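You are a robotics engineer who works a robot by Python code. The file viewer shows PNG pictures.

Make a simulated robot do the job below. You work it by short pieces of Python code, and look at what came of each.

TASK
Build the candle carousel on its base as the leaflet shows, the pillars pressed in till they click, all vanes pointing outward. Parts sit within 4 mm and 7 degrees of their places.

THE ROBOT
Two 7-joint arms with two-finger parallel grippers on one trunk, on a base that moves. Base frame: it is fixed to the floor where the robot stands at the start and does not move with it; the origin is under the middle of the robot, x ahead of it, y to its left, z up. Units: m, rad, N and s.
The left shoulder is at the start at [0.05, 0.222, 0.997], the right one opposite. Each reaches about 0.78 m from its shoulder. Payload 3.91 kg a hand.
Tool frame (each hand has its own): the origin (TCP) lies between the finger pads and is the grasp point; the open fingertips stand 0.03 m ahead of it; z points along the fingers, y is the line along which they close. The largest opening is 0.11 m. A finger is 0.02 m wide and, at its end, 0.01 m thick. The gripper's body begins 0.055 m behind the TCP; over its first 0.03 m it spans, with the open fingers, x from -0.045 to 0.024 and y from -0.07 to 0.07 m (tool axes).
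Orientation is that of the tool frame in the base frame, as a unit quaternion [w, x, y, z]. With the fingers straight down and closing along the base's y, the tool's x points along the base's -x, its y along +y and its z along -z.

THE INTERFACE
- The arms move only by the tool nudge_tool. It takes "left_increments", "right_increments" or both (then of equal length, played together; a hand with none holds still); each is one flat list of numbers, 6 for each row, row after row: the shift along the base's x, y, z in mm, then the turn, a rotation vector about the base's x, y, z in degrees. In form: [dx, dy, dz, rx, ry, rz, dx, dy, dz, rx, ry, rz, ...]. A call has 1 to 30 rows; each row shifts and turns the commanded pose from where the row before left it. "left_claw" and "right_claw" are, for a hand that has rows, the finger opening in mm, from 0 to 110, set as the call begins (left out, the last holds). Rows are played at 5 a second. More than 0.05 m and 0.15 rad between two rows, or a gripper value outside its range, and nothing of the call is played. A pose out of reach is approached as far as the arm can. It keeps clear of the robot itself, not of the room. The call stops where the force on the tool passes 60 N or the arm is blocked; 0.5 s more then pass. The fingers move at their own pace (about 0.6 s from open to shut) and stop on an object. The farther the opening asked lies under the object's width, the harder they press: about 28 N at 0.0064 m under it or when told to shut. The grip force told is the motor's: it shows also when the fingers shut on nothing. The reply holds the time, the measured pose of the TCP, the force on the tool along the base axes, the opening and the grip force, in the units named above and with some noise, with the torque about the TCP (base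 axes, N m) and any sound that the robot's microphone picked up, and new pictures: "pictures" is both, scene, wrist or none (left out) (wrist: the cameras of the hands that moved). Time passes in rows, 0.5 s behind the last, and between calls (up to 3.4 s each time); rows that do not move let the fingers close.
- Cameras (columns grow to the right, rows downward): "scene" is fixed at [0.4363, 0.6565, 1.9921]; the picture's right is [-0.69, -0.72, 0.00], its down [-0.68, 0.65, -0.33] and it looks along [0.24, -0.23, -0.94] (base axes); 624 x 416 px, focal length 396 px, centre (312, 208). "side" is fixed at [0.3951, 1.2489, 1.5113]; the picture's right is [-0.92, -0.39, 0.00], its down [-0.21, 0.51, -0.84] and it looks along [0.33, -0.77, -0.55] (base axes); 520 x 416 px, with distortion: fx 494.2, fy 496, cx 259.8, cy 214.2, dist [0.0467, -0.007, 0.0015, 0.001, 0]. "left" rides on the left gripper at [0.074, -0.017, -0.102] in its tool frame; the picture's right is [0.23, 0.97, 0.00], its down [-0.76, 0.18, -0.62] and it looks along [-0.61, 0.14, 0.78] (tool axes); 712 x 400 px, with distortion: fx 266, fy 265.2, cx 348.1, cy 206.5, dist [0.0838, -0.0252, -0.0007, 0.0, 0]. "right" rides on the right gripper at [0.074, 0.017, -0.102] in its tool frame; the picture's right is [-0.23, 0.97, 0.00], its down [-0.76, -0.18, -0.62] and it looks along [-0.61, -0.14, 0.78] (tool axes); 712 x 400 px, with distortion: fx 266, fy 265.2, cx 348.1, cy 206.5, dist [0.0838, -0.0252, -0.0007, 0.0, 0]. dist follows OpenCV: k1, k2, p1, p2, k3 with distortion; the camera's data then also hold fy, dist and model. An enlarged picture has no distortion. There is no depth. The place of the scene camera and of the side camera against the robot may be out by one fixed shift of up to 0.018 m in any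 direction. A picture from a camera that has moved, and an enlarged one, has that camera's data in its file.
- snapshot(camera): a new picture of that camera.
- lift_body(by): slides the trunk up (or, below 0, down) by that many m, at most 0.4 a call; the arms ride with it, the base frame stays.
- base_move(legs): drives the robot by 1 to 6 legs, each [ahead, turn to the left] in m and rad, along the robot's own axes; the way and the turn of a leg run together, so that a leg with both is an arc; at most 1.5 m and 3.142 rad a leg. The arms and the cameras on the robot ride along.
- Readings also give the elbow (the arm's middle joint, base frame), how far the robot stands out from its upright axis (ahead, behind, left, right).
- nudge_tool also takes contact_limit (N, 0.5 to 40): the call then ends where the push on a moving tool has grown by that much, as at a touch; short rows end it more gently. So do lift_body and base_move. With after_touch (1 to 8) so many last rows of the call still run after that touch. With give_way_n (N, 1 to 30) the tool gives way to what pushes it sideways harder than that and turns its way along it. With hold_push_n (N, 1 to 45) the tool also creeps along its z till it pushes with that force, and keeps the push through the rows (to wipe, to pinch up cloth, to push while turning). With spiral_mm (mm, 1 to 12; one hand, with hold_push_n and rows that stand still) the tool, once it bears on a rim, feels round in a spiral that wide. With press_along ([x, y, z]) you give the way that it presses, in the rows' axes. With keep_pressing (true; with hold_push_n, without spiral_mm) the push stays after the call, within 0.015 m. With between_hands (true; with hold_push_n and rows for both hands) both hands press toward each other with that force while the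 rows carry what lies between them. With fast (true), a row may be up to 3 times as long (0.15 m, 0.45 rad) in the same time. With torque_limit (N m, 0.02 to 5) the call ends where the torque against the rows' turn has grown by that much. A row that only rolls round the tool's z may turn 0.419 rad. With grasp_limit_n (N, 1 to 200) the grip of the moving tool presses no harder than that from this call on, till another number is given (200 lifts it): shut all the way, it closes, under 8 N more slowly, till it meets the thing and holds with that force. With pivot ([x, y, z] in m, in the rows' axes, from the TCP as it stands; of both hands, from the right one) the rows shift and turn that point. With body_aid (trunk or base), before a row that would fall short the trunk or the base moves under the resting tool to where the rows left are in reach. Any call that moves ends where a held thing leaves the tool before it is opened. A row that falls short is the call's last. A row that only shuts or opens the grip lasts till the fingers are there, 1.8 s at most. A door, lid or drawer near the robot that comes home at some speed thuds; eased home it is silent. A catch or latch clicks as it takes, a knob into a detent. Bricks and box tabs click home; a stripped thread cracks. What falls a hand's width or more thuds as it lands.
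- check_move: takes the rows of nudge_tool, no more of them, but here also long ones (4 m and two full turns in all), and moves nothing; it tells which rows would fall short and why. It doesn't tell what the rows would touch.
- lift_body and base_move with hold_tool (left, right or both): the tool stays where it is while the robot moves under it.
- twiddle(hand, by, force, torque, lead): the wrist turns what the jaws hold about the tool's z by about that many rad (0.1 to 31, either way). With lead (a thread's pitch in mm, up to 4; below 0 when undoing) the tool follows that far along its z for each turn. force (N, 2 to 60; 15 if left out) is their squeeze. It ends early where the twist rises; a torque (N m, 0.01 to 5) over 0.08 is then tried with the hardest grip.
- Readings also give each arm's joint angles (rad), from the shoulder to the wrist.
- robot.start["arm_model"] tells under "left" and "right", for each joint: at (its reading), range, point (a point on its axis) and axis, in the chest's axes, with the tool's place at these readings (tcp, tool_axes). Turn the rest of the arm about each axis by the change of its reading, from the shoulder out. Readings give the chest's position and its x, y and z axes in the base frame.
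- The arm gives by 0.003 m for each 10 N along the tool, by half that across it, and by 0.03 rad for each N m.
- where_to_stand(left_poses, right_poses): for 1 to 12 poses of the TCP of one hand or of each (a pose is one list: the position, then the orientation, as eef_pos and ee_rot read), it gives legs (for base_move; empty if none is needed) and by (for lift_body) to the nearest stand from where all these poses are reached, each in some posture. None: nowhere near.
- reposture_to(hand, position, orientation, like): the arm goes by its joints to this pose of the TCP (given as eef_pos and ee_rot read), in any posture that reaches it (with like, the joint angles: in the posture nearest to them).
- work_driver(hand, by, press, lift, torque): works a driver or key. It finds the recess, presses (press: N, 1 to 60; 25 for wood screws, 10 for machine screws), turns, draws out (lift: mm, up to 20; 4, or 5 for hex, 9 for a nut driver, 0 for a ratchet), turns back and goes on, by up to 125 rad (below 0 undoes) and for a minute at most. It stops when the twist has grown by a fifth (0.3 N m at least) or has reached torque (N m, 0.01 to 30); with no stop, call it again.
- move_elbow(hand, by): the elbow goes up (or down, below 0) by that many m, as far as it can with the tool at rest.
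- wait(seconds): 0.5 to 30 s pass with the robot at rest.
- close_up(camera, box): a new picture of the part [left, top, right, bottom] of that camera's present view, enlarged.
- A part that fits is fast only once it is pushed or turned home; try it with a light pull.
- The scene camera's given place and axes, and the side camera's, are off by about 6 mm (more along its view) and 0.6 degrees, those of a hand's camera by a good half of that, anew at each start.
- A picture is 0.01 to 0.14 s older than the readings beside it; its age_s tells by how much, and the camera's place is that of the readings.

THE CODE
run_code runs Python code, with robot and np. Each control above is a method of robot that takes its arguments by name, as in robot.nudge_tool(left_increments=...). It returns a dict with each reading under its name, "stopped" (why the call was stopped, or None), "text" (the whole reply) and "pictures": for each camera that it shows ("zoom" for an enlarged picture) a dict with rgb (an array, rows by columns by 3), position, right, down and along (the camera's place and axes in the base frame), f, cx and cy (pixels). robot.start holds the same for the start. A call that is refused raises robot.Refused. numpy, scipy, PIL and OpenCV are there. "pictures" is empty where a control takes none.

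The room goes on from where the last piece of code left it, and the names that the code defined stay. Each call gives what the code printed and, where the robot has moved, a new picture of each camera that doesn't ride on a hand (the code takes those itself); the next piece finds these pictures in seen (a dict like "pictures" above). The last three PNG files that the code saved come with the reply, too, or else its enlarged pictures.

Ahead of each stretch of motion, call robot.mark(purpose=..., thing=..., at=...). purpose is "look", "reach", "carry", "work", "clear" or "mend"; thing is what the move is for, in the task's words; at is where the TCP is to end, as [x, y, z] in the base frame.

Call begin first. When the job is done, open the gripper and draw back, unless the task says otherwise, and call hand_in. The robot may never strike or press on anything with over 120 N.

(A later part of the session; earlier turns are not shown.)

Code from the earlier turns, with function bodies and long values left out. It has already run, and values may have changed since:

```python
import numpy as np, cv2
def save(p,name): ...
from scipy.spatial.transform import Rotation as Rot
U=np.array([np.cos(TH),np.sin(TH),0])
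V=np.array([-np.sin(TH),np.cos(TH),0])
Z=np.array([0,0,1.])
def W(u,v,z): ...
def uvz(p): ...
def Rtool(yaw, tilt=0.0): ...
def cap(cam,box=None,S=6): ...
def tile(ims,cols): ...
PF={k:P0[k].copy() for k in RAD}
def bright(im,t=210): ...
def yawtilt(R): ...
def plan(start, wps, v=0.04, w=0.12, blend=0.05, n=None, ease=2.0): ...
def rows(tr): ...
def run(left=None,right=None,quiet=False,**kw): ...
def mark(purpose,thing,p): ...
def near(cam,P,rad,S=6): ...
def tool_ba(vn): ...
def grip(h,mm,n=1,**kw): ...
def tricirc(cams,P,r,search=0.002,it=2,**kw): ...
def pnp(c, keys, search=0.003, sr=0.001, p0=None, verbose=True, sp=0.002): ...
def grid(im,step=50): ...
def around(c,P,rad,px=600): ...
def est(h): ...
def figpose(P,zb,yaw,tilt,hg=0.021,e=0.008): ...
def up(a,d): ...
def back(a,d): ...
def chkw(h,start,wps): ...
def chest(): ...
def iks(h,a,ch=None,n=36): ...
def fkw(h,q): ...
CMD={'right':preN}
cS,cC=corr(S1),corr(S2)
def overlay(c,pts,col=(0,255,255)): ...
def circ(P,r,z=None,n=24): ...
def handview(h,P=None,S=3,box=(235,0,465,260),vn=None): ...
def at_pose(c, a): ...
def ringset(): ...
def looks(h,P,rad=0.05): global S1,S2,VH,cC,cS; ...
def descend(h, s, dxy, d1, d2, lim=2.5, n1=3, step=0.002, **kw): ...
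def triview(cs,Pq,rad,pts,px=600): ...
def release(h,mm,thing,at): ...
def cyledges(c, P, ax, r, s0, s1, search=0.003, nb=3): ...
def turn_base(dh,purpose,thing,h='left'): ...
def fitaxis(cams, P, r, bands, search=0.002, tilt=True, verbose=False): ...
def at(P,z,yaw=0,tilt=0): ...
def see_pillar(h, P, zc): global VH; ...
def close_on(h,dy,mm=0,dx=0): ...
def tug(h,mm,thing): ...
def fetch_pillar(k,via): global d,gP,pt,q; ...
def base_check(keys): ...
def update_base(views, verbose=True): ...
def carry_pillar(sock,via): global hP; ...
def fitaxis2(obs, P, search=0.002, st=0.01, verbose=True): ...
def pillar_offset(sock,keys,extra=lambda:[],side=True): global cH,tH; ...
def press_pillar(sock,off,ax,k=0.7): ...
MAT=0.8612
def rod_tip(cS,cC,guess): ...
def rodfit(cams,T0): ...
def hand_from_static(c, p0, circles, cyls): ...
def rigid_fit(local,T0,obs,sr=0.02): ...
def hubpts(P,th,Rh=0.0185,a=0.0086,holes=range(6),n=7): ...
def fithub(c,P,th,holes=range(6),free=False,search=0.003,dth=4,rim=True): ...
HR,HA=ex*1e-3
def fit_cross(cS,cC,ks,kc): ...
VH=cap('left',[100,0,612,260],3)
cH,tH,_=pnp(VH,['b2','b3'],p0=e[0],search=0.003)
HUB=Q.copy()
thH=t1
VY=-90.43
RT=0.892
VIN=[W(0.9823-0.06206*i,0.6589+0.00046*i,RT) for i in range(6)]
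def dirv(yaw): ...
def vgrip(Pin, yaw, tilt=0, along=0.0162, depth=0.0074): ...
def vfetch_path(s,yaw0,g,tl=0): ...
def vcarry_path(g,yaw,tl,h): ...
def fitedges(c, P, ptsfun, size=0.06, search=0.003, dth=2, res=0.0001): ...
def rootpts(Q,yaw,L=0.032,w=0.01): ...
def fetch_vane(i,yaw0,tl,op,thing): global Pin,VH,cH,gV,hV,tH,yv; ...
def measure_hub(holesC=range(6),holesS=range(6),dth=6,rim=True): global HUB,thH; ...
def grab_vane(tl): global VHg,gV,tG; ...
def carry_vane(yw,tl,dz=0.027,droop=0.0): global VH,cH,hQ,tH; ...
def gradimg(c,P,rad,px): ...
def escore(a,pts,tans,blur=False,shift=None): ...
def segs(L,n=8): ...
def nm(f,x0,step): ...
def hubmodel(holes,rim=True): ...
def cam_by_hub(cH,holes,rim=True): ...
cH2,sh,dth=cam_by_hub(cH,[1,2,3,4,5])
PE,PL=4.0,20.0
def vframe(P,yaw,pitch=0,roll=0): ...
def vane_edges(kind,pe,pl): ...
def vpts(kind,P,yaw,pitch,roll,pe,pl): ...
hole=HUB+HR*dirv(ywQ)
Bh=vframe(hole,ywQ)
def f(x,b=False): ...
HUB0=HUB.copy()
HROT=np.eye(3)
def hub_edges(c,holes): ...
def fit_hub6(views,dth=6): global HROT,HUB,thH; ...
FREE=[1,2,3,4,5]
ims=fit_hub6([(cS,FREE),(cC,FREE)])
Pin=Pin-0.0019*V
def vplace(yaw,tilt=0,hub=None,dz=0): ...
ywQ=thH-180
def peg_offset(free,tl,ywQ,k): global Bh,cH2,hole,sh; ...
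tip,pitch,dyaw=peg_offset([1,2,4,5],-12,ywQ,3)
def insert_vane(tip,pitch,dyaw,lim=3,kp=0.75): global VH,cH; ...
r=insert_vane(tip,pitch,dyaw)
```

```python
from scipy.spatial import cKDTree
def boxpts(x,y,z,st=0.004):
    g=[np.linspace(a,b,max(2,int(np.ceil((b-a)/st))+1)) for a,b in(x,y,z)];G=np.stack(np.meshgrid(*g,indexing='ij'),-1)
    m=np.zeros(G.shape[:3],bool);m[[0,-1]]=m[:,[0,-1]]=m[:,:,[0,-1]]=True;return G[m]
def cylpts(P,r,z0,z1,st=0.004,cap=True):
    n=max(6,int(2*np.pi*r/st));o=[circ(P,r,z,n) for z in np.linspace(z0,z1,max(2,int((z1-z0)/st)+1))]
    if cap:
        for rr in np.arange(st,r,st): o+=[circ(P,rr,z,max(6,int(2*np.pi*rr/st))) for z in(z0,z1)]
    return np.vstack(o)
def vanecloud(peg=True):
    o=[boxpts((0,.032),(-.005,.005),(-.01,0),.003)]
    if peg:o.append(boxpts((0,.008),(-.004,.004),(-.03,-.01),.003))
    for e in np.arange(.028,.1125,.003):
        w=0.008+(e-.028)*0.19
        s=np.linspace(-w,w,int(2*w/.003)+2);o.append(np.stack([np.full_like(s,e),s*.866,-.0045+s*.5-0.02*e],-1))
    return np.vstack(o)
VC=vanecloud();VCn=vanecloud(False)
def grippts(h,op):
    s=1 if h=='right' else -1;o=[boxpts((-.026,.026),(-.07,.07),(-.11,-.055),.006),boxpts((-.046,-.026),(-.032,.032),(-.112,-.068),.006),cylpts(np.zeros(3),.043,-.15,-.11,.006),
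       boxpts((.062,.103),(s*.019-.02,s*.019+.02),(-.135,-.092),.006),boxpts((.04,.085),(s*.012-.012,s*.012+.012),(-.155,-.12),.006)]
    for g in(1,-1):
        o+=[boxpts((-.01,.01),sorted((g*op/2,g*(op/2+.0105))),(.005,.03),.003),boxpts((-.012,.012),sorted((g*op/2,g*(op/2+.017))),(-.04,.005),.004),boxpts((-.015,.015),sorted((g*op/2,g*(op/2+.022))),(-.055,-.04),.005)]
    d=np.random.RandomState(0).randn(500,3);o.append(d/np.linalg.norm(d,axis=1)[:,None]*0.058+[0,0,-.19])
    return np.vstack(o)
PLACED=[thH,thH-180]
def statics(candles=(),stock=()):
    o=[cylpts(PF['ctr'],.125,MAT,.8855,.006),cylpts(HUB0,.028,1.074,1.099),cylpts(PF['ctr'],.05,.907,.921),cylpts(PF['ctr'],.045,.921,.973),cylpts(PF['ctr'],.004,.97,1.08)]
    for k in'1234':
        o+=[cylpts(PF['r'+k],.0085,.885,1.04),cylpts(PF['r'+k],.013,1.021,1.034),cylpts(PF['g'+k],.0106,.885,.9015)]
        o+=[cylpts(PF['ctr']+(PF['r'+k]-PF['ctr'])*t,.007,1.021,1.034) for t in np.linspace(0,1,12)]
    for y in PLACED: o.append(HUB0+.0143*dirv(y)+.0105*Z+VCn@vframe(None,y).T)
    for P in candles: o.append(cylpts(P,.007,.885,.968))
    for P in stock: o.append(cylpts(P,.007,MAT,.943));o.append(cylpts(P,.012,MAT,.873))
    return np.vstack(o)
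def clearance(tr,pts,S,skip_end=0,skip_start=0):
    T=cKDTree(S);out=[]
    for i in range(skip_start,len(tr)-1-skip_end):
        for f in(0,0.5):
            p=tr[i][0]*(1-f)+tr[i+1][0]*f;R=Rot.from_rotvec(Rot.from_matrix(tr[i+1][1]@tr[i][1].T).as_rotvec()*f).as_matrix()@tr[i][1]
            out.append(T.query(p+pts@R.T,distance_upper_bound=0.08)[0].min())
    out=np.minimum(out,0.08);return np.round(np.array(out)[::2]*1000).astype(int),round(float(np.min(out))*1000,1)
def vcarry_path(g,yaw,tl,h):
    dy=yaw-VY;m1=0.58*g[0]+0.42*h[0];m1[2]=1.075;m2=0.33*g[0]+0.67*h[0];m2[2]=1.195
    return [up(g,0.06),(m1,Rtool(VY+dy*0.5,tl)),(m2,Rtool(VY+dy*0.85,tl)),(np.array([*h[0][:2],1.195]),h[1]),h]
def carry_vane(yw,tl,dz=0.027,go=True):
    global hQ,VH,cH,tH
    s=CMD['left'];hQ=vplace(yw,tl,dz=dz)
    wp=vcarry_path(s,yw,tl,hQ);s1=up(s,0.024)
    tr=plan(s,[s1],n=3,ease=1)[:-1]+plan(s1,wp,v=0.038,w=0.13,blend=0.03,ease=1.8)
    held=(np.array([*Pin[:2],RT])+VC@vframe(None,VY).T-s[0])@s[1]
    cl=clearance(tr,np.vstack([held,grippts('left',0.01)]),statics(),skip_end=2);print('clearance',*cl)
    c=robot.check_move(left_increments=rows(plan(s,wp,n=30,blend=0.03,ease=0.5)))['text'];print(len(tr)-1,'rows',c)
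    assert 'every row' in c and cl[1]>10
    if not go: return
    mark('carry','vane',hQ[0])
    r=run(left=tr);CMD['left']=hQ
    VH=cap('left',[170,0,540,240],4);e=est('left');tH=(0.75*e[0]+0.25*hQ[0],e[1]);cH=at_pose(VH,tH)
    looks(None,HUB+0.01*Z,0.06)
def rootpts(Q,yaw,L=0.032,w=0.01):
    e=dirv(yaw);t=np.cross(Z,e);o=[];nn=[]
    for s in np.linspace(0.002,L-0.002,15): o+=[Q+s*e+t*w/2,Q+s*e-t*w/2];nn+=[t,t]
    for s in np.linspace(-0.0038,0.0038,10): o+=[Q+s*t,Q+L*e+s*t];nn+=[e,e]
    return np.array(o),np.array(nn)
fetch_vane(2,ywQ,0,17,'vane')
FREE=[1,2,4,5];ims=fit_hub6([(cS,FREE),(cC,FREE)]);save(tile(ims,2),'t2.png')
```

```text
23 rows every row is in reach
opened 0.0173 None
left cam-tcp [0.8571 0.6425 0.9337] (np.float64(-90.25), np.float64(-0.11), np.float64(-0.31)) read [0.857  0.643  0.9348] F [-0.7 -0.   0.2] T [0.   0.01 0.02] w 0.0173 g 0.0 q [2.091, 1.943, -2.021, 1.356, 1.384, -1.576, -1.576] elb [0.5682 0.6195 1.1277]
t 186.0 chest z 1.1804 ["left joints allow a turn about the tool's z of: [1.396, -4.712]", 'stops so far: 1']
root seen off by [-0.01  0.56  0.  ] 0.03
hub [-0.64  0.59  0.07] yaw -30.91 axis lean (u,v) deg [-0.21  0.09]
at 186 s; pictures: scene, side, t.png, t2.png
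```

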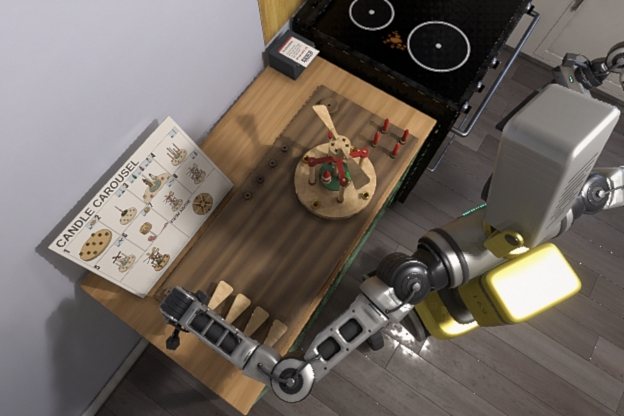

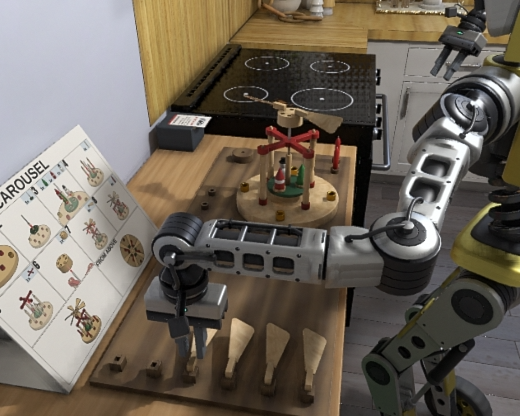

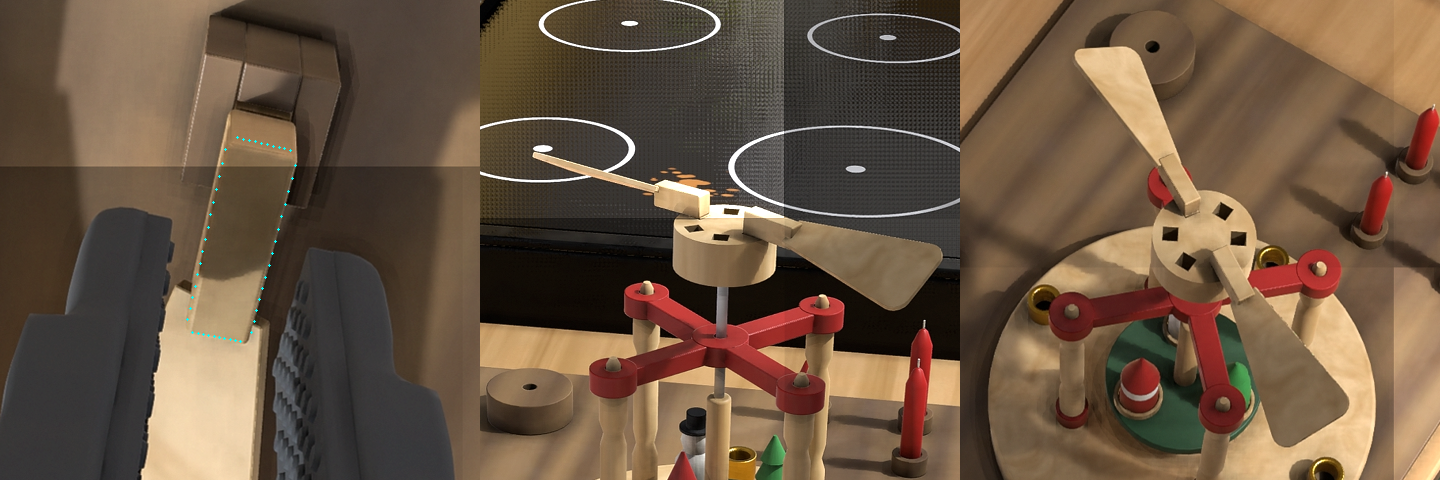

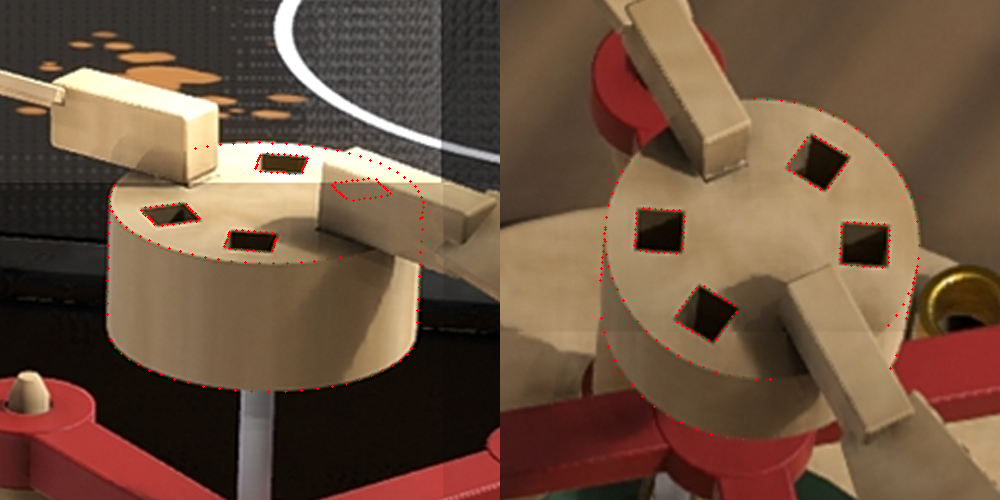

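```python
r=grab_vane(0)
assert 0.008<r['left_grip_width']<0.011
ywQ=thH-60
carry_vane(ywQ,0)
tip,pitch,dyaw=peg_offset([1,2,4],0,ywQ,5)
```

```text
left cam-tcp [0.8588 0.6459 0.9146] (np.float64(-90.38), np.float64(-0.09), np.float64(-0.38)) read [0.8578 0.6456 0.9146] F [ 0.2  0.6 -0.2] T [ 0.    0.   -0.01] w 0.009 g 27.4 q [2.087, 1.932, -2.086, 1.323, 1.405, -1.508, -1.588] elb [0.5696 0.6232 1.1296]
t 188.2 chest z 1.1803 ["left joints allow a turn about the tool's z of: [1.396, -4.712]", 'stops so far: 1']
clearance [80 80 80 80 80 80 80 80 80 80 80 80 80 80 80 80 68 58 47 47 51 36] 33.2
24 rows every row is in reach
left cam-tcp [0.7769 0.081  1.1607] (np.float64(-90.93), np.float64(-0.32), np.float64(-0.27)) read [0.7779 0.0826 1.1603] F [-1.1 -0.2  0.3] T [ 0.05 -0.02 -0.02] w 0.009 g 28.5 q [2.079, 0.639, -1.691, 1.651, 1.997, -1.728, -0.019] elb [0.7588 0.3644 1.3024]
t 193.4 chest z 1.1788 ["left joints allow a turn about the tool's z of: [2.967, -3.316]", 'stops so far: 1']
hand camera shift [ 0.31  0.73 -0.14 -0.07]
fit [-0.45 -0.54  0.03  0.92] tip vs hole (out, side, up) [-0.88 -0.21  9.6 ] droop 1.53 yaw off 0.05
at 193 s; pictures: scene, side, t.png
```

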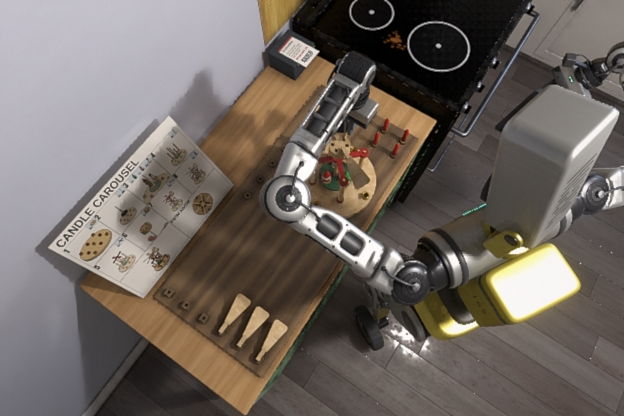

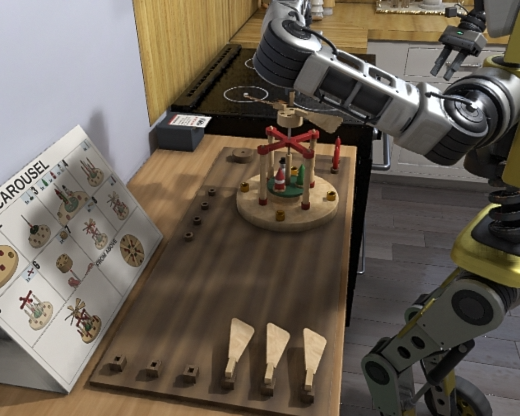

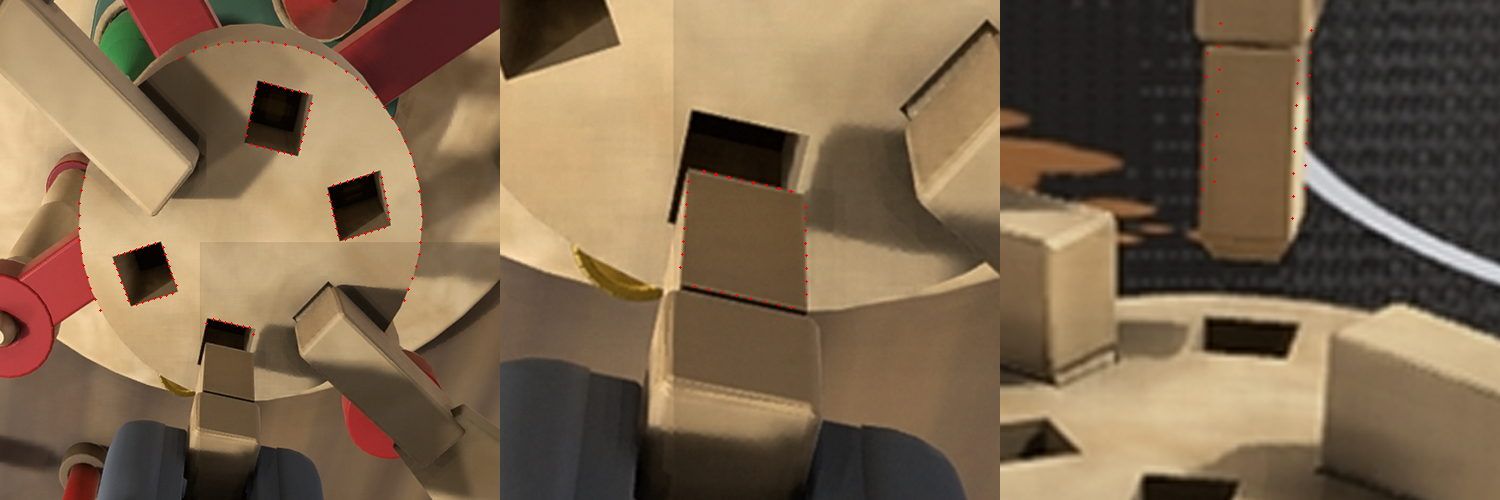

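```python
r=insert_vane(np.array([-0.55,-0.2,8.7]),pitch,dyaw)
```

```text
left cam-tcp [0.7791 0.0822 1.132 ] (np.float64(-90.9), np.float64(0.71), np.float64(-0.05)) read [0.7783 0.0824 1.1308] F [0.4 0.  0.4] T [ 0.04 -0.01  0.  ] w 0.009 g 27.7 q [2.025, 0.667, -1.7, 1.707, 1.946, -1.663, -0.002] elb [0.7645 0.3672 1.2855]
t 196.7 chest z 1.1787 ["left joints allow a turn about the tool's z of: [2.967, -3.316]", 'stops so far: 1', "stopped in row 13 (left hand): the force on the tool changed by as much as was asked; the commanded pose now lies on the row's line, as far along as the tool got"]
went 28.5 of 28.8
at 197 s; pictures: scene, side, t.png
```

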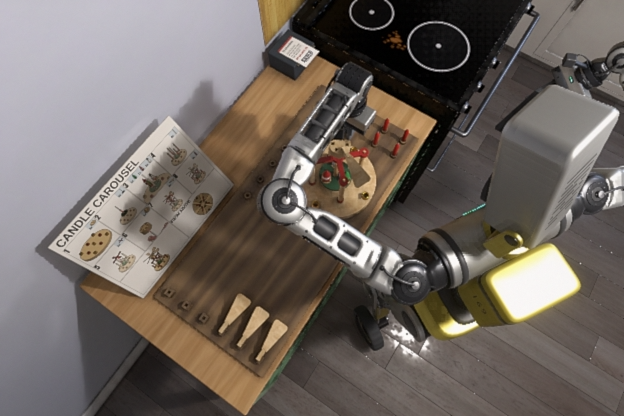

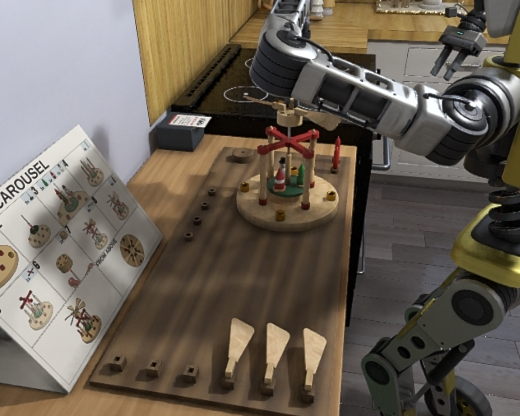

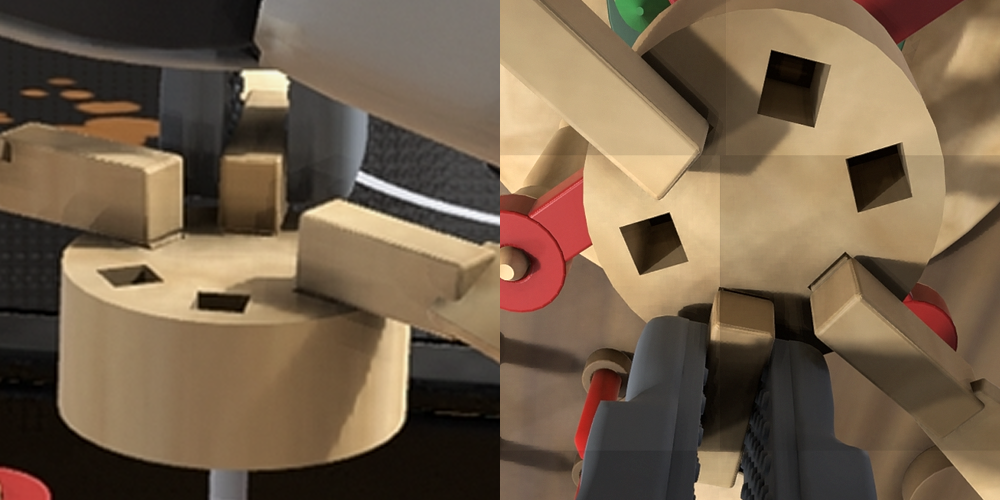

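```python
PLACED=[thH,thH-180,thH-60]
_P=PLACED;PLACED=[thH+60*k for k in range(6)];S_all=statics();PLACED=_P
T_all=cKDTree(S_all[np.linalg.norm((S_all-PF['ctr'])[:,:2],axis=1)>0.03])
def cpose(P,zb,yaw,tilt,hg=0.047,e=0.009):
    R=Rtool(yaw,tilt);return np.array([P[0],P[1],zb+hg])-(0.03-e)*R[:,2],R
GP={h:grippts(h,0.024) for h in('left','right')}
def pose_clear(h,a,T,dzs=(0,0.015,0.03)):
    return min(T.query(a[0]+dz*Z+GP[h]@a[1].T,distance_upper_bound=0.05)[0].min() for dz in dzs)
for k,out in(('g1',-90),('g4',0)):
    print(k,'rows: lean direction off radial; cols: tilt',[-75,-65,-55,-45,40,50,60,70])
    for off_ in(-70,-60,-50,-40,-30,-15,0,15,30,40,50,60,70):
        row=[]
        for tl in(-75,-65,-55,-45,40,50,60,70):
            ld=out+off_;yaw=ld if tl<0 else ld+180
            row.append(int(min(50,1000*pose_clear('right',cpose(PF[k],0.8855,yaw,tl),T_all))))
        print('  ',off_,row)
```

```text
g1 rows: lean direction off radial; cols: tilt [-75, -65, -55, -45, 40, 50, 60, 70]
   -70 [19, 17, 6, 0, 0, 1, 12, 18]
   -60 [19, 18, 8, 0, 2, 13, 17, 18]
   -50 [19, 18, 7, 0, 14, 17, 17, 18]
   -40 [19, 18, 8, 0, 14, 17, 17, 18]
   -30 [19, 18, 9, 1, 15, 17, 17, 18]
   -15 [19, 18, 12, 0, 17, 17, 17, 18]
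   0 [19, 18, 13, 0, 17, 17, 18, 18]
   15 [19, 18, 9, 0, 17, 17, 17, 18]
   30 [19, 18, 7, 0, 17, 17, 17, 18]
   40 [19, 18, 6, 0, 17, 17, 17, 18]
   50 [19, 18, 6, 0, 12, 17, 17, 18]
   60 [19, 18, 9, 0, 2, 12, 17, 18]
   70 [17, 15, 5, 0, 0, 1, 10, 18]
g4 rows: lean direction off radial; cols: tilt [-75, -65, -55, -45, 40, 50, 60, 70]
   -70 [19, 13, 4, 0, 0, 2, 12, 18]
   -60 [19, 18, 11, 8, 2, 14, 17, 18]
   -50 [19, 18, 17, 17, 11, 17, 17, 18]
   -40 [19, 18, 17, 17, 17, 17, 17, 18]
   -30 [19, 18, 17, 17, 17, 17, 17, 18]
   -15 [19, 18, 17, 10, 17, 17, 17, 18]
   0 [19, 18, 17, 4, 17, 17, 18, 18]
   15 [19, 18, 11, 0, 17, 17, 17, 18]
   30 [19, 18, 2, 1, 10, 17, 17, 18]
   40 [19, 17, 1, 1, 6, 17, 17, 18]
   50 [19, 8, 0, 0, 3, 17, 17, 18]
   60 [19, 1, 0, 0, 1, 12, 17, 18]
   70 [19, 0, 0, 0, 0, 1, 10, 18]
at 197 s; pictures: none, as the robot has not moved
```

```python
s=CMD['left']
for i,yw in((3,thH+120),(4,thH-120),(5,thH+60)):
    g=vgrip(VIN[i],VY);h=vplace(yw,0,dz=0.027)
    wp=vfetch_path(s,ywQ,g,0)+vcarry_path(g,yw,0,h)+[(h[0]-0.03*Z,Rtool(yw+2,1.5))]
    print(i,round(yw),robot.check_move(left_increments=rows(plan(s,wp,n=30,blend=0.001,ease=0.5)))['text'][:200])
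fetch_vane(3,ywQ,0,17,'vane')
FREE=[1,2,4];ims=fit_hub6([(cS,FREE),(cC,FREE)]);save(tile(ims,2)[::2,::2],'t2.png')
```

```text
3 89 every row is in reach
4 -151 left hand would fall short: row 24 (row 24: joint 6 at its end (1 is at the shoulder); short by 0.048 m and 0.105 rad; another posture of the arm reaches the last pose; with body_aid the robot looks f
5 29 left hand would fall short: row 24 (row 24: joint 6 at its end (1 is at the shoulder); short by 0.017 m and 0.07 rad; another posture of the arm reaches the last pose; with body_aid the robot looks fo
21 rows every row is in reach
opened 0.017 None
left cam-tcp [0.7977 0.6428 0.9347] (np.float64(-90.54), np.float64(-0.23), np.float64(-0.15)) read [0.7964 0.6429 0.9338] F [-0.   0.3 -0.4] T [-0.   -0.02  0.02] w 0.017 g 0.1 q [1.798, 2.121, -1.831, 1.606, 1.447, -1.513, -1.527] elb [0.5106 0.637  1.1434]
t 202.2 chest z 1.1797 ["left joints allow a turn about the tool's z of: [1.396, -4.538]", 'stops so far: 1']
root seen off by [ 0.17 -0.57  0.  ] -0.38
hub [ 0.23 -2.93  0.02] yaw -29.53 axis lean (u,v) deg [-0.65 -5.51]
at 202 s; pictures: scene, side, t.png, t2.png
```

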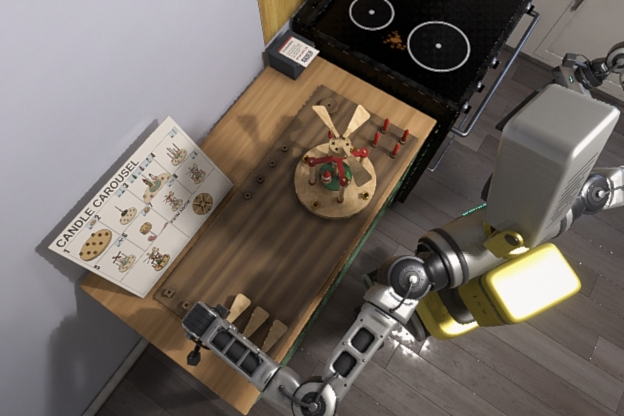

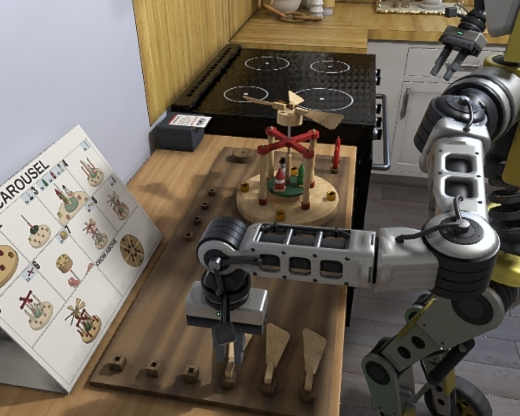

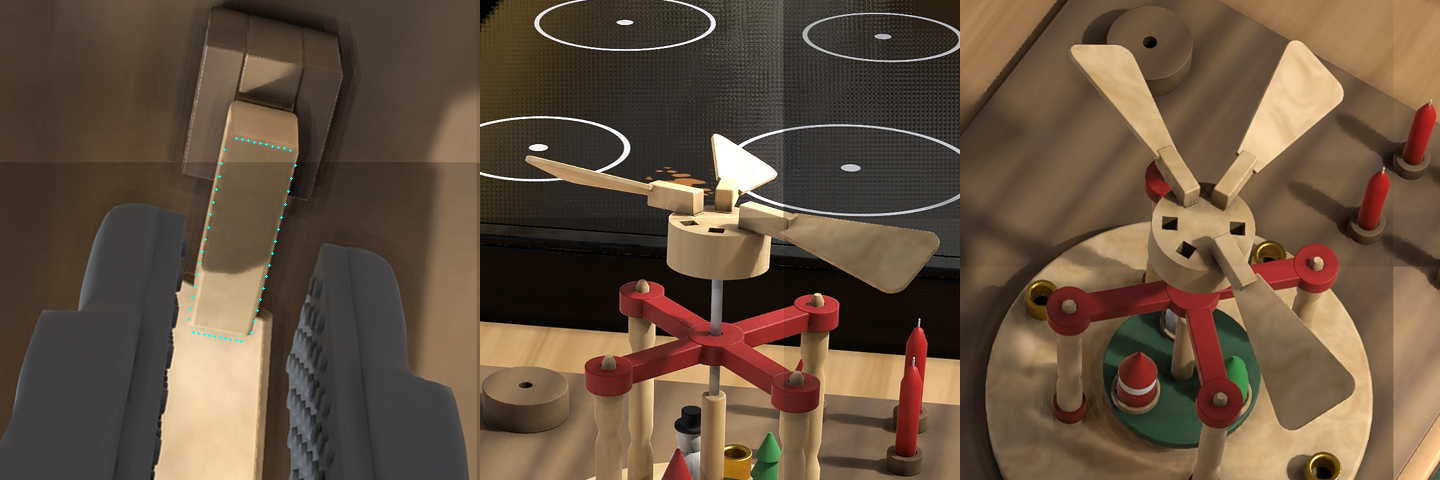

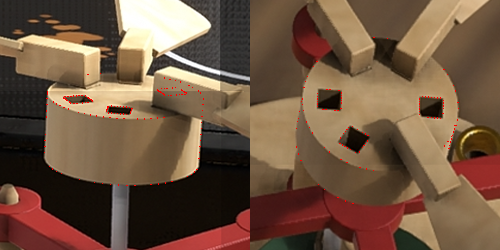

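```python
def vcarry_path(g,yaw,tl,h):
    dy=yaw-VY;a,b=uvz(g[0]),uvz(h[0]);m1=W(max(0.84,0.58*a[0]+0.42*b[0]),0.43,1.06);m2=W(0.85,0.28,1.19)
    return [up(g,0.06),(m1,Rtool(VY+dy*0.5,tl)),(m2,Rtool(VY+dy*0.82,tl)),(np.array([*h[0][:2],1.19]),h[1]),h]
Pin=Pin+0.0009*V
r=grab_vane(0)
assert 0.008<r['left_grip_width']<0.011
ywQ=thH+120
carry_vane(ywQ,0,dz=0.026)
tip,pitch,dyaw=peg_offset([1,4],0,ywQ,2)
```

```text
left cam-tcp [0.7963 0.6442 0.915 ] (np.float64(-90.45), np.float64(-0.22), np.float64(-0.1)) read [0.7955 0.6444 0.9143] F [0.6 0.3 0.8] T [ 0.01 -0.01 -0.01] w 0.0089 g 28.0 q [1.838, 2.124, -1.908, 1.587, 1.426, -1.47, -1.538] elb [0.509  0.6364 1.1362]
t 204.2 chest z 1.1807 ["left joints allow a turn about the tool's z of: [1.396, -4.538]", 'stops so far: 1']
clearance [80 80 80 80 80 80 80 80 80 80 80 80 80 80 80 80 80 80 80 80 80 80 80 80 80 80 80 73 47] 39.4
31 rows every row is in reach
left cam-tcp [0.7793 0.1395 1.1599] (np.float64(90.05), np.float64(-0.05), np.float64(-0.41)) read [0.7772 0.1389 1.1587] F [-0.7 -1.  -0.2] T [0.02 0.01 0.02] w 0.0089 g 28.2 q [2.419, 0.754, -2.094, 1.813, 2.157, -1.548, 3.011] elb [0.7213 0.4211 1.3435]
t 211.4 chest z 1.1791 ["left joints allow a turn about the tool's z of: [6.109, 0.0]", 'stops so far: 1']
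hand camera shift [-0.2  -0.64  0.52 -0.04]
fit [-0.84 -1.22 -0.02  0.97] tip vs hole (out, side, up) [-2.31 -0.19  7.51] droop 1.13 yaw off -0.38
at 211 s; pictures: scene, side, t.png
```

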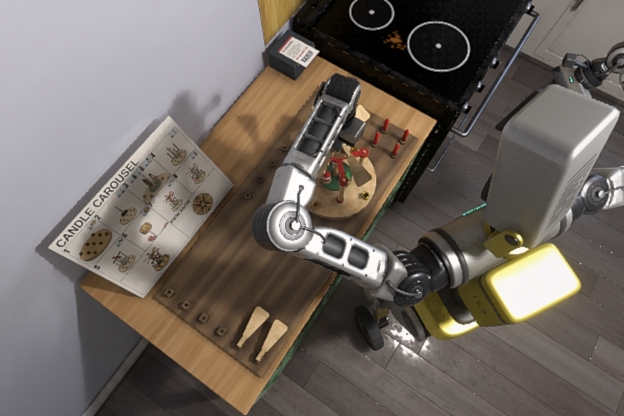

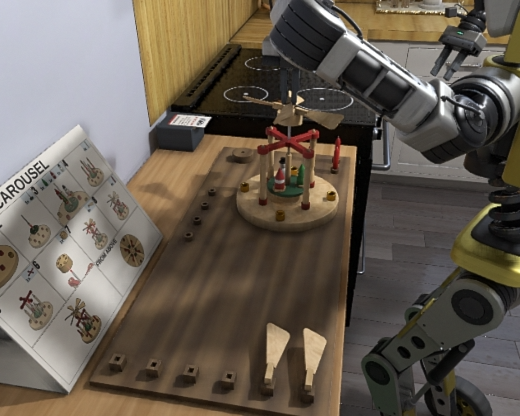

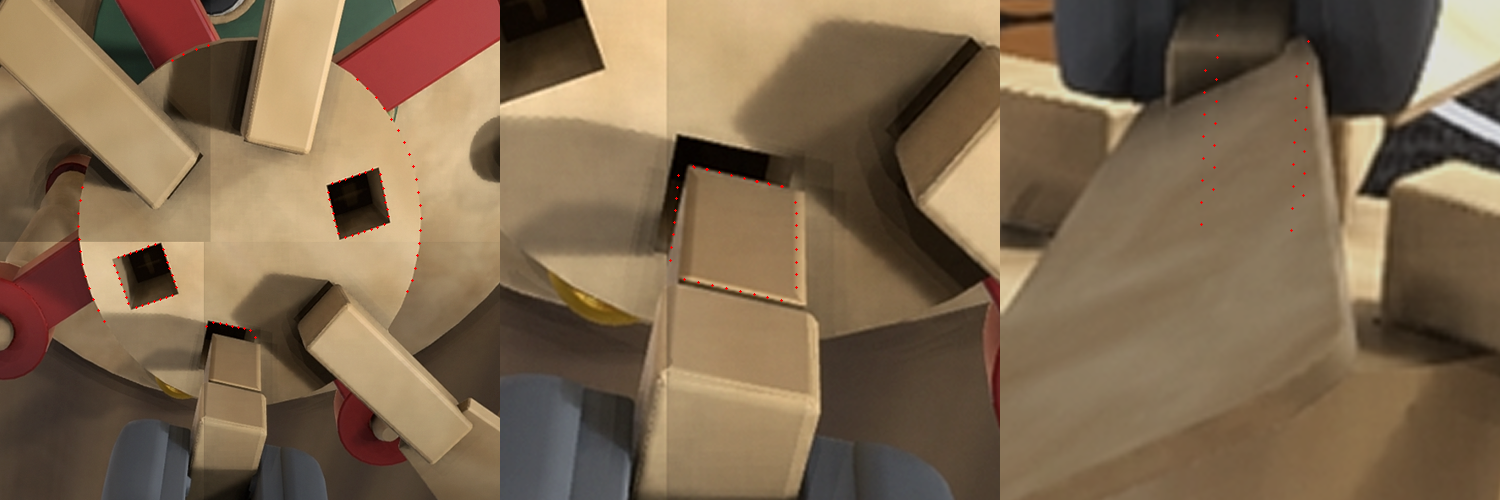

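```python
PLACED=[thH,thH-180,thH-60]
r=insert_vane(np.array([-1.95,0.42,6.6]),pitch,0.0)
```

```text
left cam-tcp [0.7777 0.1424 1.1335] (np.float64(90.18), np.float64(0.7), np.float64(-0.53)) read [0.7781 0.1434 1.1332] F [0.5 0.3 0.6] T [-0.03  0.01  0.01] w 0.0089 g 27.8 q [2.424, 0.759, -2.169, 1.868, 2.135, -1.478, 3.012] elb [0.7205 0.4211 1.342 ]
t 214.4 chest z 1.1787 ["left joints allow a turn about the tool's z of: [6.109, -0.175]", 'stops so far: 1', "stopped in row 13 (left hand): the force on the tool changed by as much as was asked; the commanded pose now lies on the row's line, as far along as the tool got"]
went 26.3 of 28.4
at 214 s; pictures: scene, side, t.png
```

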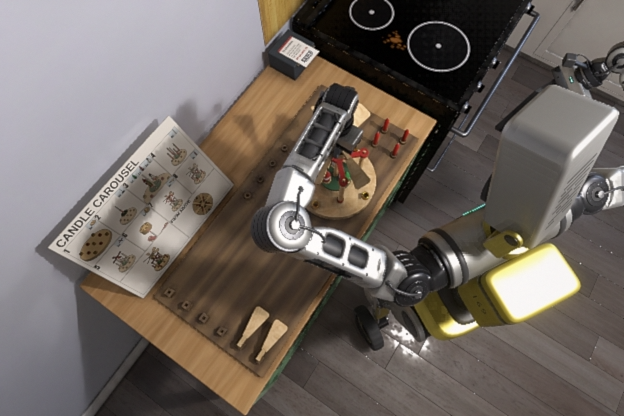

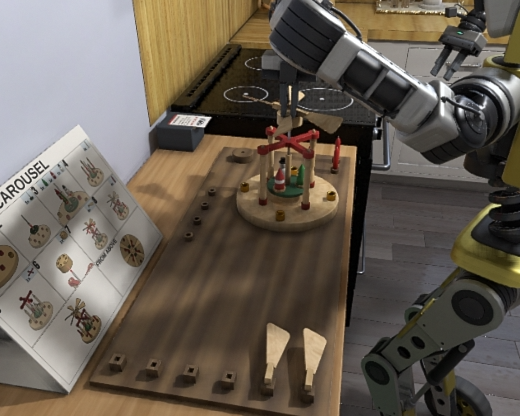

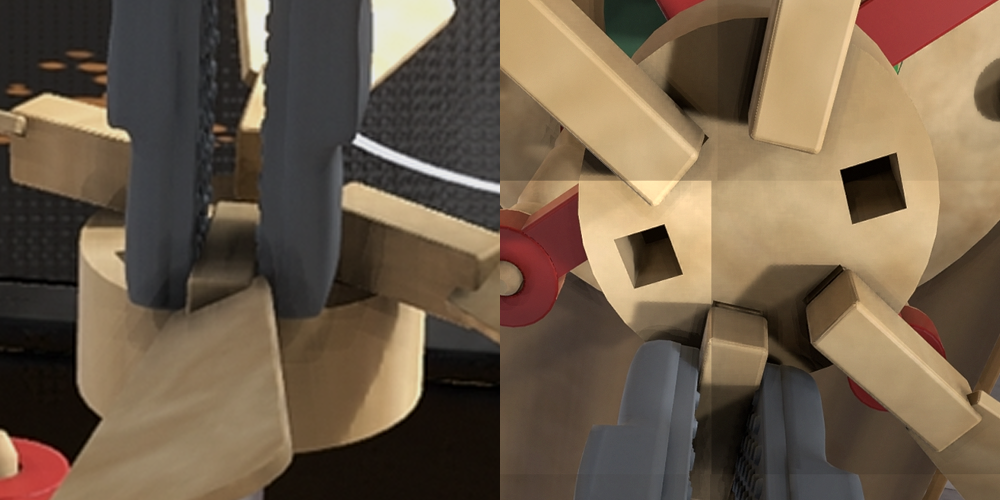

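```python
PLACED=[thH,thH-180,thH-60,thH+120]
s=CMD['left']
def vfetch_path(s,yaw0,g,tl=0):
    dy=VY-yaw0;a=uvz(g[0])
    return [up(s,0.062),(W(0.84,0.28,s[0][2]+0.045),Rtool(yaw0+dy*0.33,0)),(W(0.83,0.45,1.05),Rtool(yaw0+dy*0.68,0)),up(g,0.05),g]
for i,yw in((4,thH-120),(4,thH+60),(5,thH-120),(5,thH+60)):
    g=vgrip(VIN[i],VY);h=vplace(yw,0,dz=0.027)
    wp=vfetch_path(s,ywQ,g,0)+vcarry_path(g,yw,0,h)+[up(h,-0.03)]
    print(i,round(yw),robot.check_move(left_increments=rows(plan(s,wp,n=30,blend=0.001,ease=0.5)))['text'][:200])
g=vgrip(VIN[4],VY);print(clearance(plan(s,vfetch_path(s,ywQ,g,0),v=0.04,w=0.135,blend=0.03,ease=2.2),grippts('left',0.017),statics(),skip_start=2))
```

```text
4 -150 every row is in reach
4 30 every row is in reach
5 -150 every row is in reach
5 30 every row is in reach
(array([30, 53, 53, 51, 50, 53, 55, 62, 71, 71, 71, 80, 80, 80, 80, 80, 80, 80, 80, 80, 80, 80, 80, 80, 80, 80, 80]), 29.7)
at 214 s; pictures: scene, side
```

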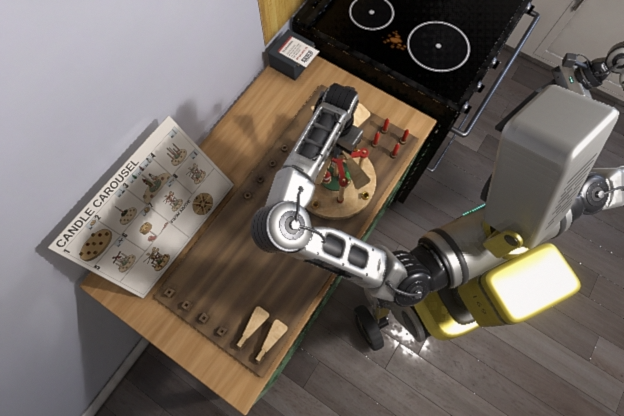

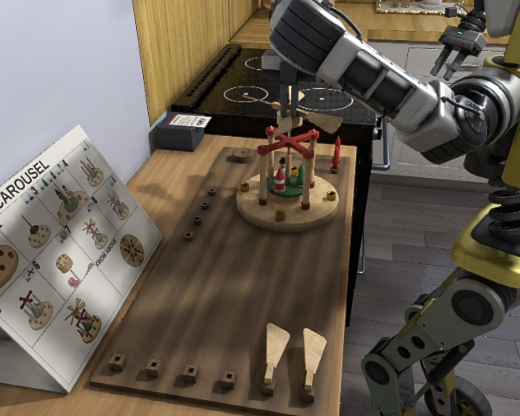

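```python
fetch_vane(4,ywQ,0,16,'vane')
FREE=[1,4];ims=fit_hub6([(cS,FREE),(cC,FREE)]);save(tile(ims,2),'t2.png')
```

```text
29 rows every row is in reach
opened 0.016 None
left cam-tcp [0.7338 0.6454 0.9336] (np.float64(-90.21), np.float64(-0.12), np.float64(-0.52)) read [0.7336 0.6456 0.9335] F [-0.2 -0.1  0.2] T [ 0.   -0.03 -0.03] w 0.016 g 0.0 q [1.693, 2.321, -1.763, 1.799, 1.464, -1.497, -1.538] elb [0.4472 0.6353 1.1487]
t 221.2 chest z 1.1764 ["left joints allow a turn about the tool's z of: [1.396, -4.712]", 'stops so far: 1']
root seen off by [ 0.74 -0.52  0.  ] -0.51
hub [-0.28  1.41  0.02] yaw -29.82 axis lean (u,v) deg [0.42 0.89]
at 221 s; pictures: scene, side, t.png, t2.png
```

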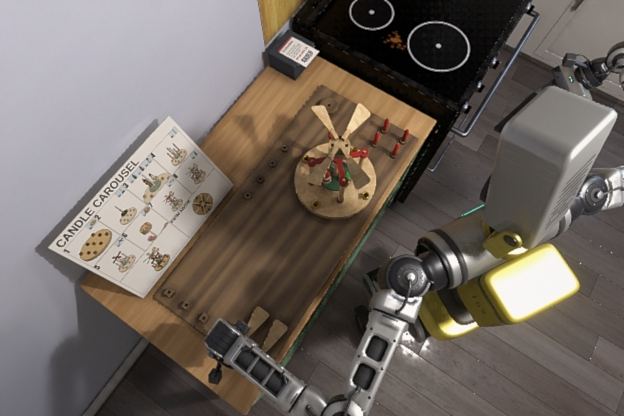

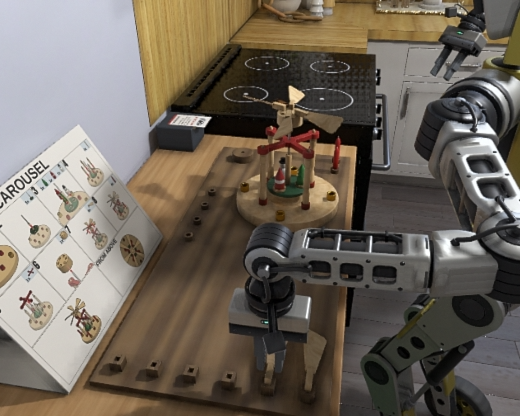

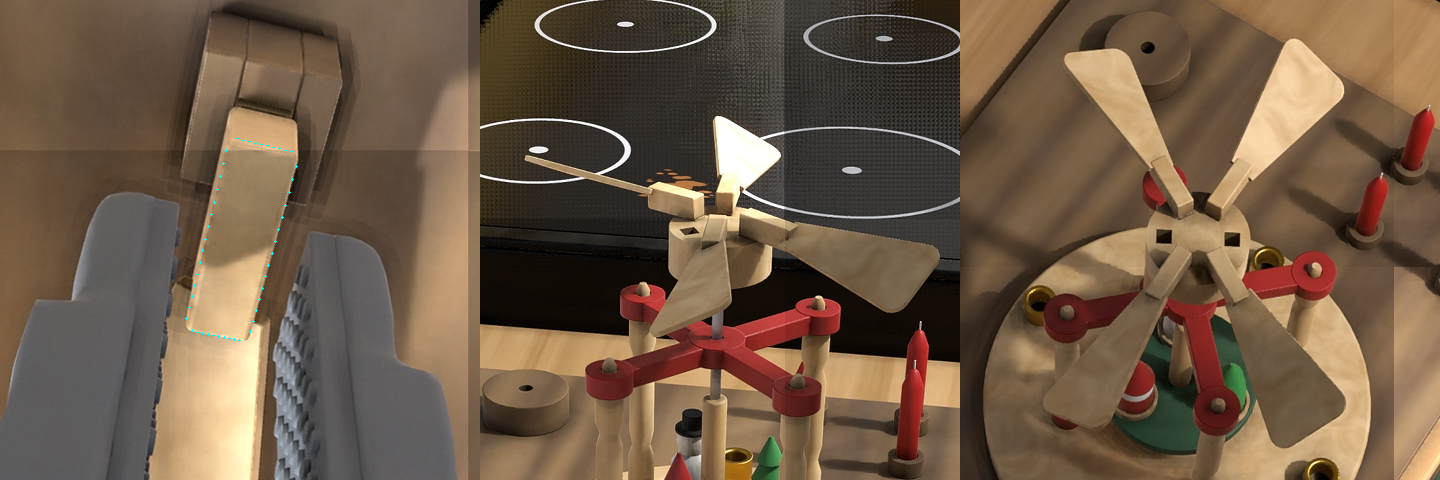

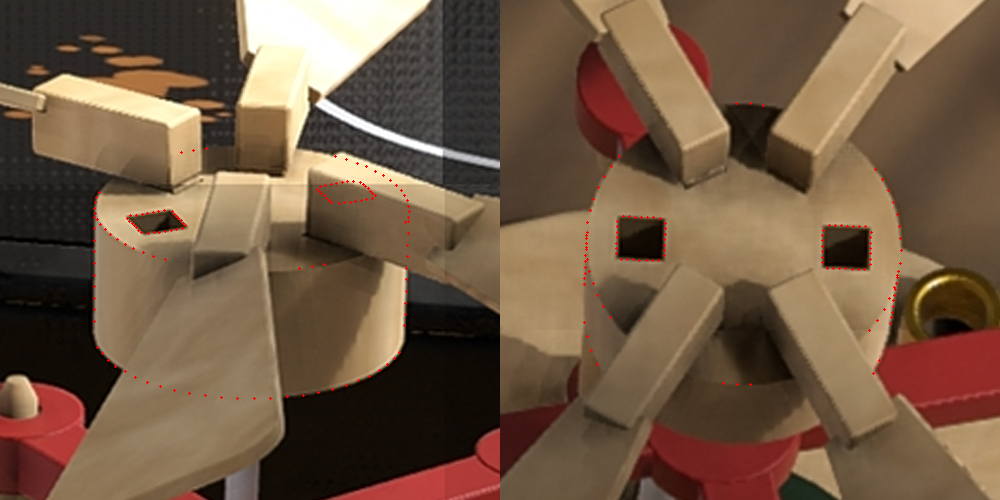

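```python
def peg_offset(free,tl,ywQ,k):
    global cH2,sh,hole,Bh
    a=gradimg(cH,HUB,0.04,700);pts,tn=hubmodel(free,False) if free else (np.zeros((0,3)),np.zeros((0,3)))
    occ=[thH+60*j for j in range(6) if j not in free]
    t=np.array([x for x in np.arange(0,360,3.) if all(abs((x-o+180)%360-180)>19 for o in occ) and abs((x-ywQ+180)%360-180)>50]);e=np.array([dirv(x) for x in t])
    if len(t): pts=np.vstack([pts,0.028*e]);tn=np.vstack([tn,np.cross(Z,e)])
    own=hubpts(np.zeros(3),thH,HR,HA,[k],n=15);m=(own[0]@dirv(ywQ))<HR-0.0022;pts=np.vstack([pts,own[0][m]]);tn=np.vstack([tn,np.cross(Z,own[1][m])])
    def f(x,b=False):
        R=HROT@Rot.from_euler('z',np.radians(x[3])).as_matrix();return -escore(a,HUB+pts@R.T,tn@R.T,b,shift=W(*x[:3])*1e-3)+0.01*x[2]**2+0.01*x[3]**2
    best=min(((f([i,j,0,0],True),[i,j,0,0]) for i in np.arange(-2.5,2.6,.25) for j in np.arange(-2.5,2.6,.25)),key=lambda z:z[0])[1]
    x=nm(lambda x:f(x,True),best,[.3,.3,.8,.5]);x=nm(f,x,[.1,.1,.3,.3]);print('hand camera shift',np.round(x,2))
    sh=W(*x[:3])*1e-3;cH2=dict(cH);cH2['position']=cH['position']+sh;Rh=HROT@Rot.from_euler('z',np.radians(x[3])).as_matrix()
    hole=HUB+Rh@(HR*dirv(ywQ));Bh=vframe(hole,ywQ+x[3]);hubp=HUB+pts@Rh.T
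    inh=tG[1].T@(np.array([*Pin[:2],RT])-tG[0]);print('in hand',inh*1000);inh[1]=0;Pn=tH[0]+sh+tH[1]@inh
    yw_=yawtilt(tH[1])[0];dtl=yawtilt(tH[1])[1]-yawtilt(tG[1])[1];pitch=1.3-dtl
    L=[((0,s*3.95,-11),(0,s*3.95,-26.5)) for s in(1,-1)]+[((0,-3.6,-10),(0,3.6,-10)),((0,-3.6,-27.3),(0,3.6,-27.3)),((0,-3.5,-27.3),(0,3.5,-27.3))]
    p,t=segs(L);a2=gradimg(cH2,Pn-0.018*Z,0.016,500)
    def g(x,b=False):
        B=vframe(Pn,yw_,pitch,x[2]);P=Pn+Bh@np.array([x[0],x[1],0])*1e-3;return -escore(a2,P+p@B.T*1e-3,t@B.T,b)+0.01*x[2]**2+0.1*x[1]**2
    best=min(((g([i,j,0],True),[i,j,0]) for i in np.arange(-2.4,2.1,.2) for j in np.arange(-0.8,0.9,.2)),key=lambda z:z[0])[1]
    y=nm(g,best,[.1,.1,.3]);B=vframe(Pn,yw_,pitch,y[2]);P=Pn+Bh@np.array([y[0],y[1],0])*1e-3
    tip=Bh.T@(P+B@np.array([PE,0,-30])*1e-3-hole)*1000;dyaw=(yw_-ywQ-x[3]+180)%360-180
    print('fit',np.round(y,2),'tip vs hole (out, side, up)',np.round(tip,2),'droop',round(pitch,2),'yaw off',round(dyaw,2))
    b_=around(cH2,HUB+0.005*Z,0.04,500);b_['rgb']=bright(b_['rgb']);a2['rgb']=bright(a2['rgb'])
    s_=around(cS,hole+0.008*Z,0.022,500);s_['rgb']=bright(s_['rgb']);pp=segs([((PE+a_*4,b__*4,-11),(PE+a_*4,b__*4,-28)) for a_ in(1,-1) for b__ in(1,-1)])[0]
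    save(tile([overlay(b_,hubp,(255,0,0)),overlay(a2,P+p@B.T*1e-3,(255,0,0)),overlay(s_,P+pp@B.T*1e-3,(255,0,0))],3),'t.png')
    return tip,pitch,dyaw
r=grab_vane(0)
assert 0.008<r['left_grip_width']<0.011
ywQ=thH-120
carry_vane(ywQ,0,dz=0.026)
tip,pitch,dyaw=peg_offset([1],0,ywQ,4)
```

```text
left cam-tcp [0.7352 0.645  0.9152] (np.float64(-90.75), np.float64(-0.2), np.float64(-0.54)) read [0.7323 0.6436 0.9151] F [0.1 1.4 1.6] T [ 0.04  0.   -0.01] w 0.009 g 27.9 q [1.7, 2.313, -1.826, 1.789, 1.447, -1.443, -1.541] elb [0.4508 0.6338 1.1478]
t 223.2 chest z 1.1764 ["left joints allow a turn about the tool's z of: [1.396, -4.712]", 'stops so far: 1']
clearance [80 80 80 80 80 80 80 80 80 80 80 80 80 61 36 26 21 32 39 43 38 28] 21.3
24 rows every row is in reach
left cam-tcp [0.752  0.0993 1.1593] (np.float64(-149.77), np.float64(0.1), np.float64(-0.04)) read [0.751  0.0981 1.1585] F [ 0.1 -0.3  0. ] T [ 0.02  0.02 -0.01] w 0.009 g 27.6 q [2.082, 0.698, -1.649, 1.791, 2.012, -1.73, -0.953] elb [0.7587 0.3825 1.2932]
t 228.5 chest z 1.1786 ["left joints allow a turn about the tool's z of: [2.094, -4.363]", 'stops so far: 1']
hand camera shift [ 0.12  0.81  0.66 -0.03]
in hand [16.0488  0.9361 23.1775]
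fit [-0.7   0.08  0.03] tip vs hole (out, side, up) [-1.16 -1.36  7.22] droop 1.0 yaw off 0.09
at 228 s; pictures: scene, side, t.png
```

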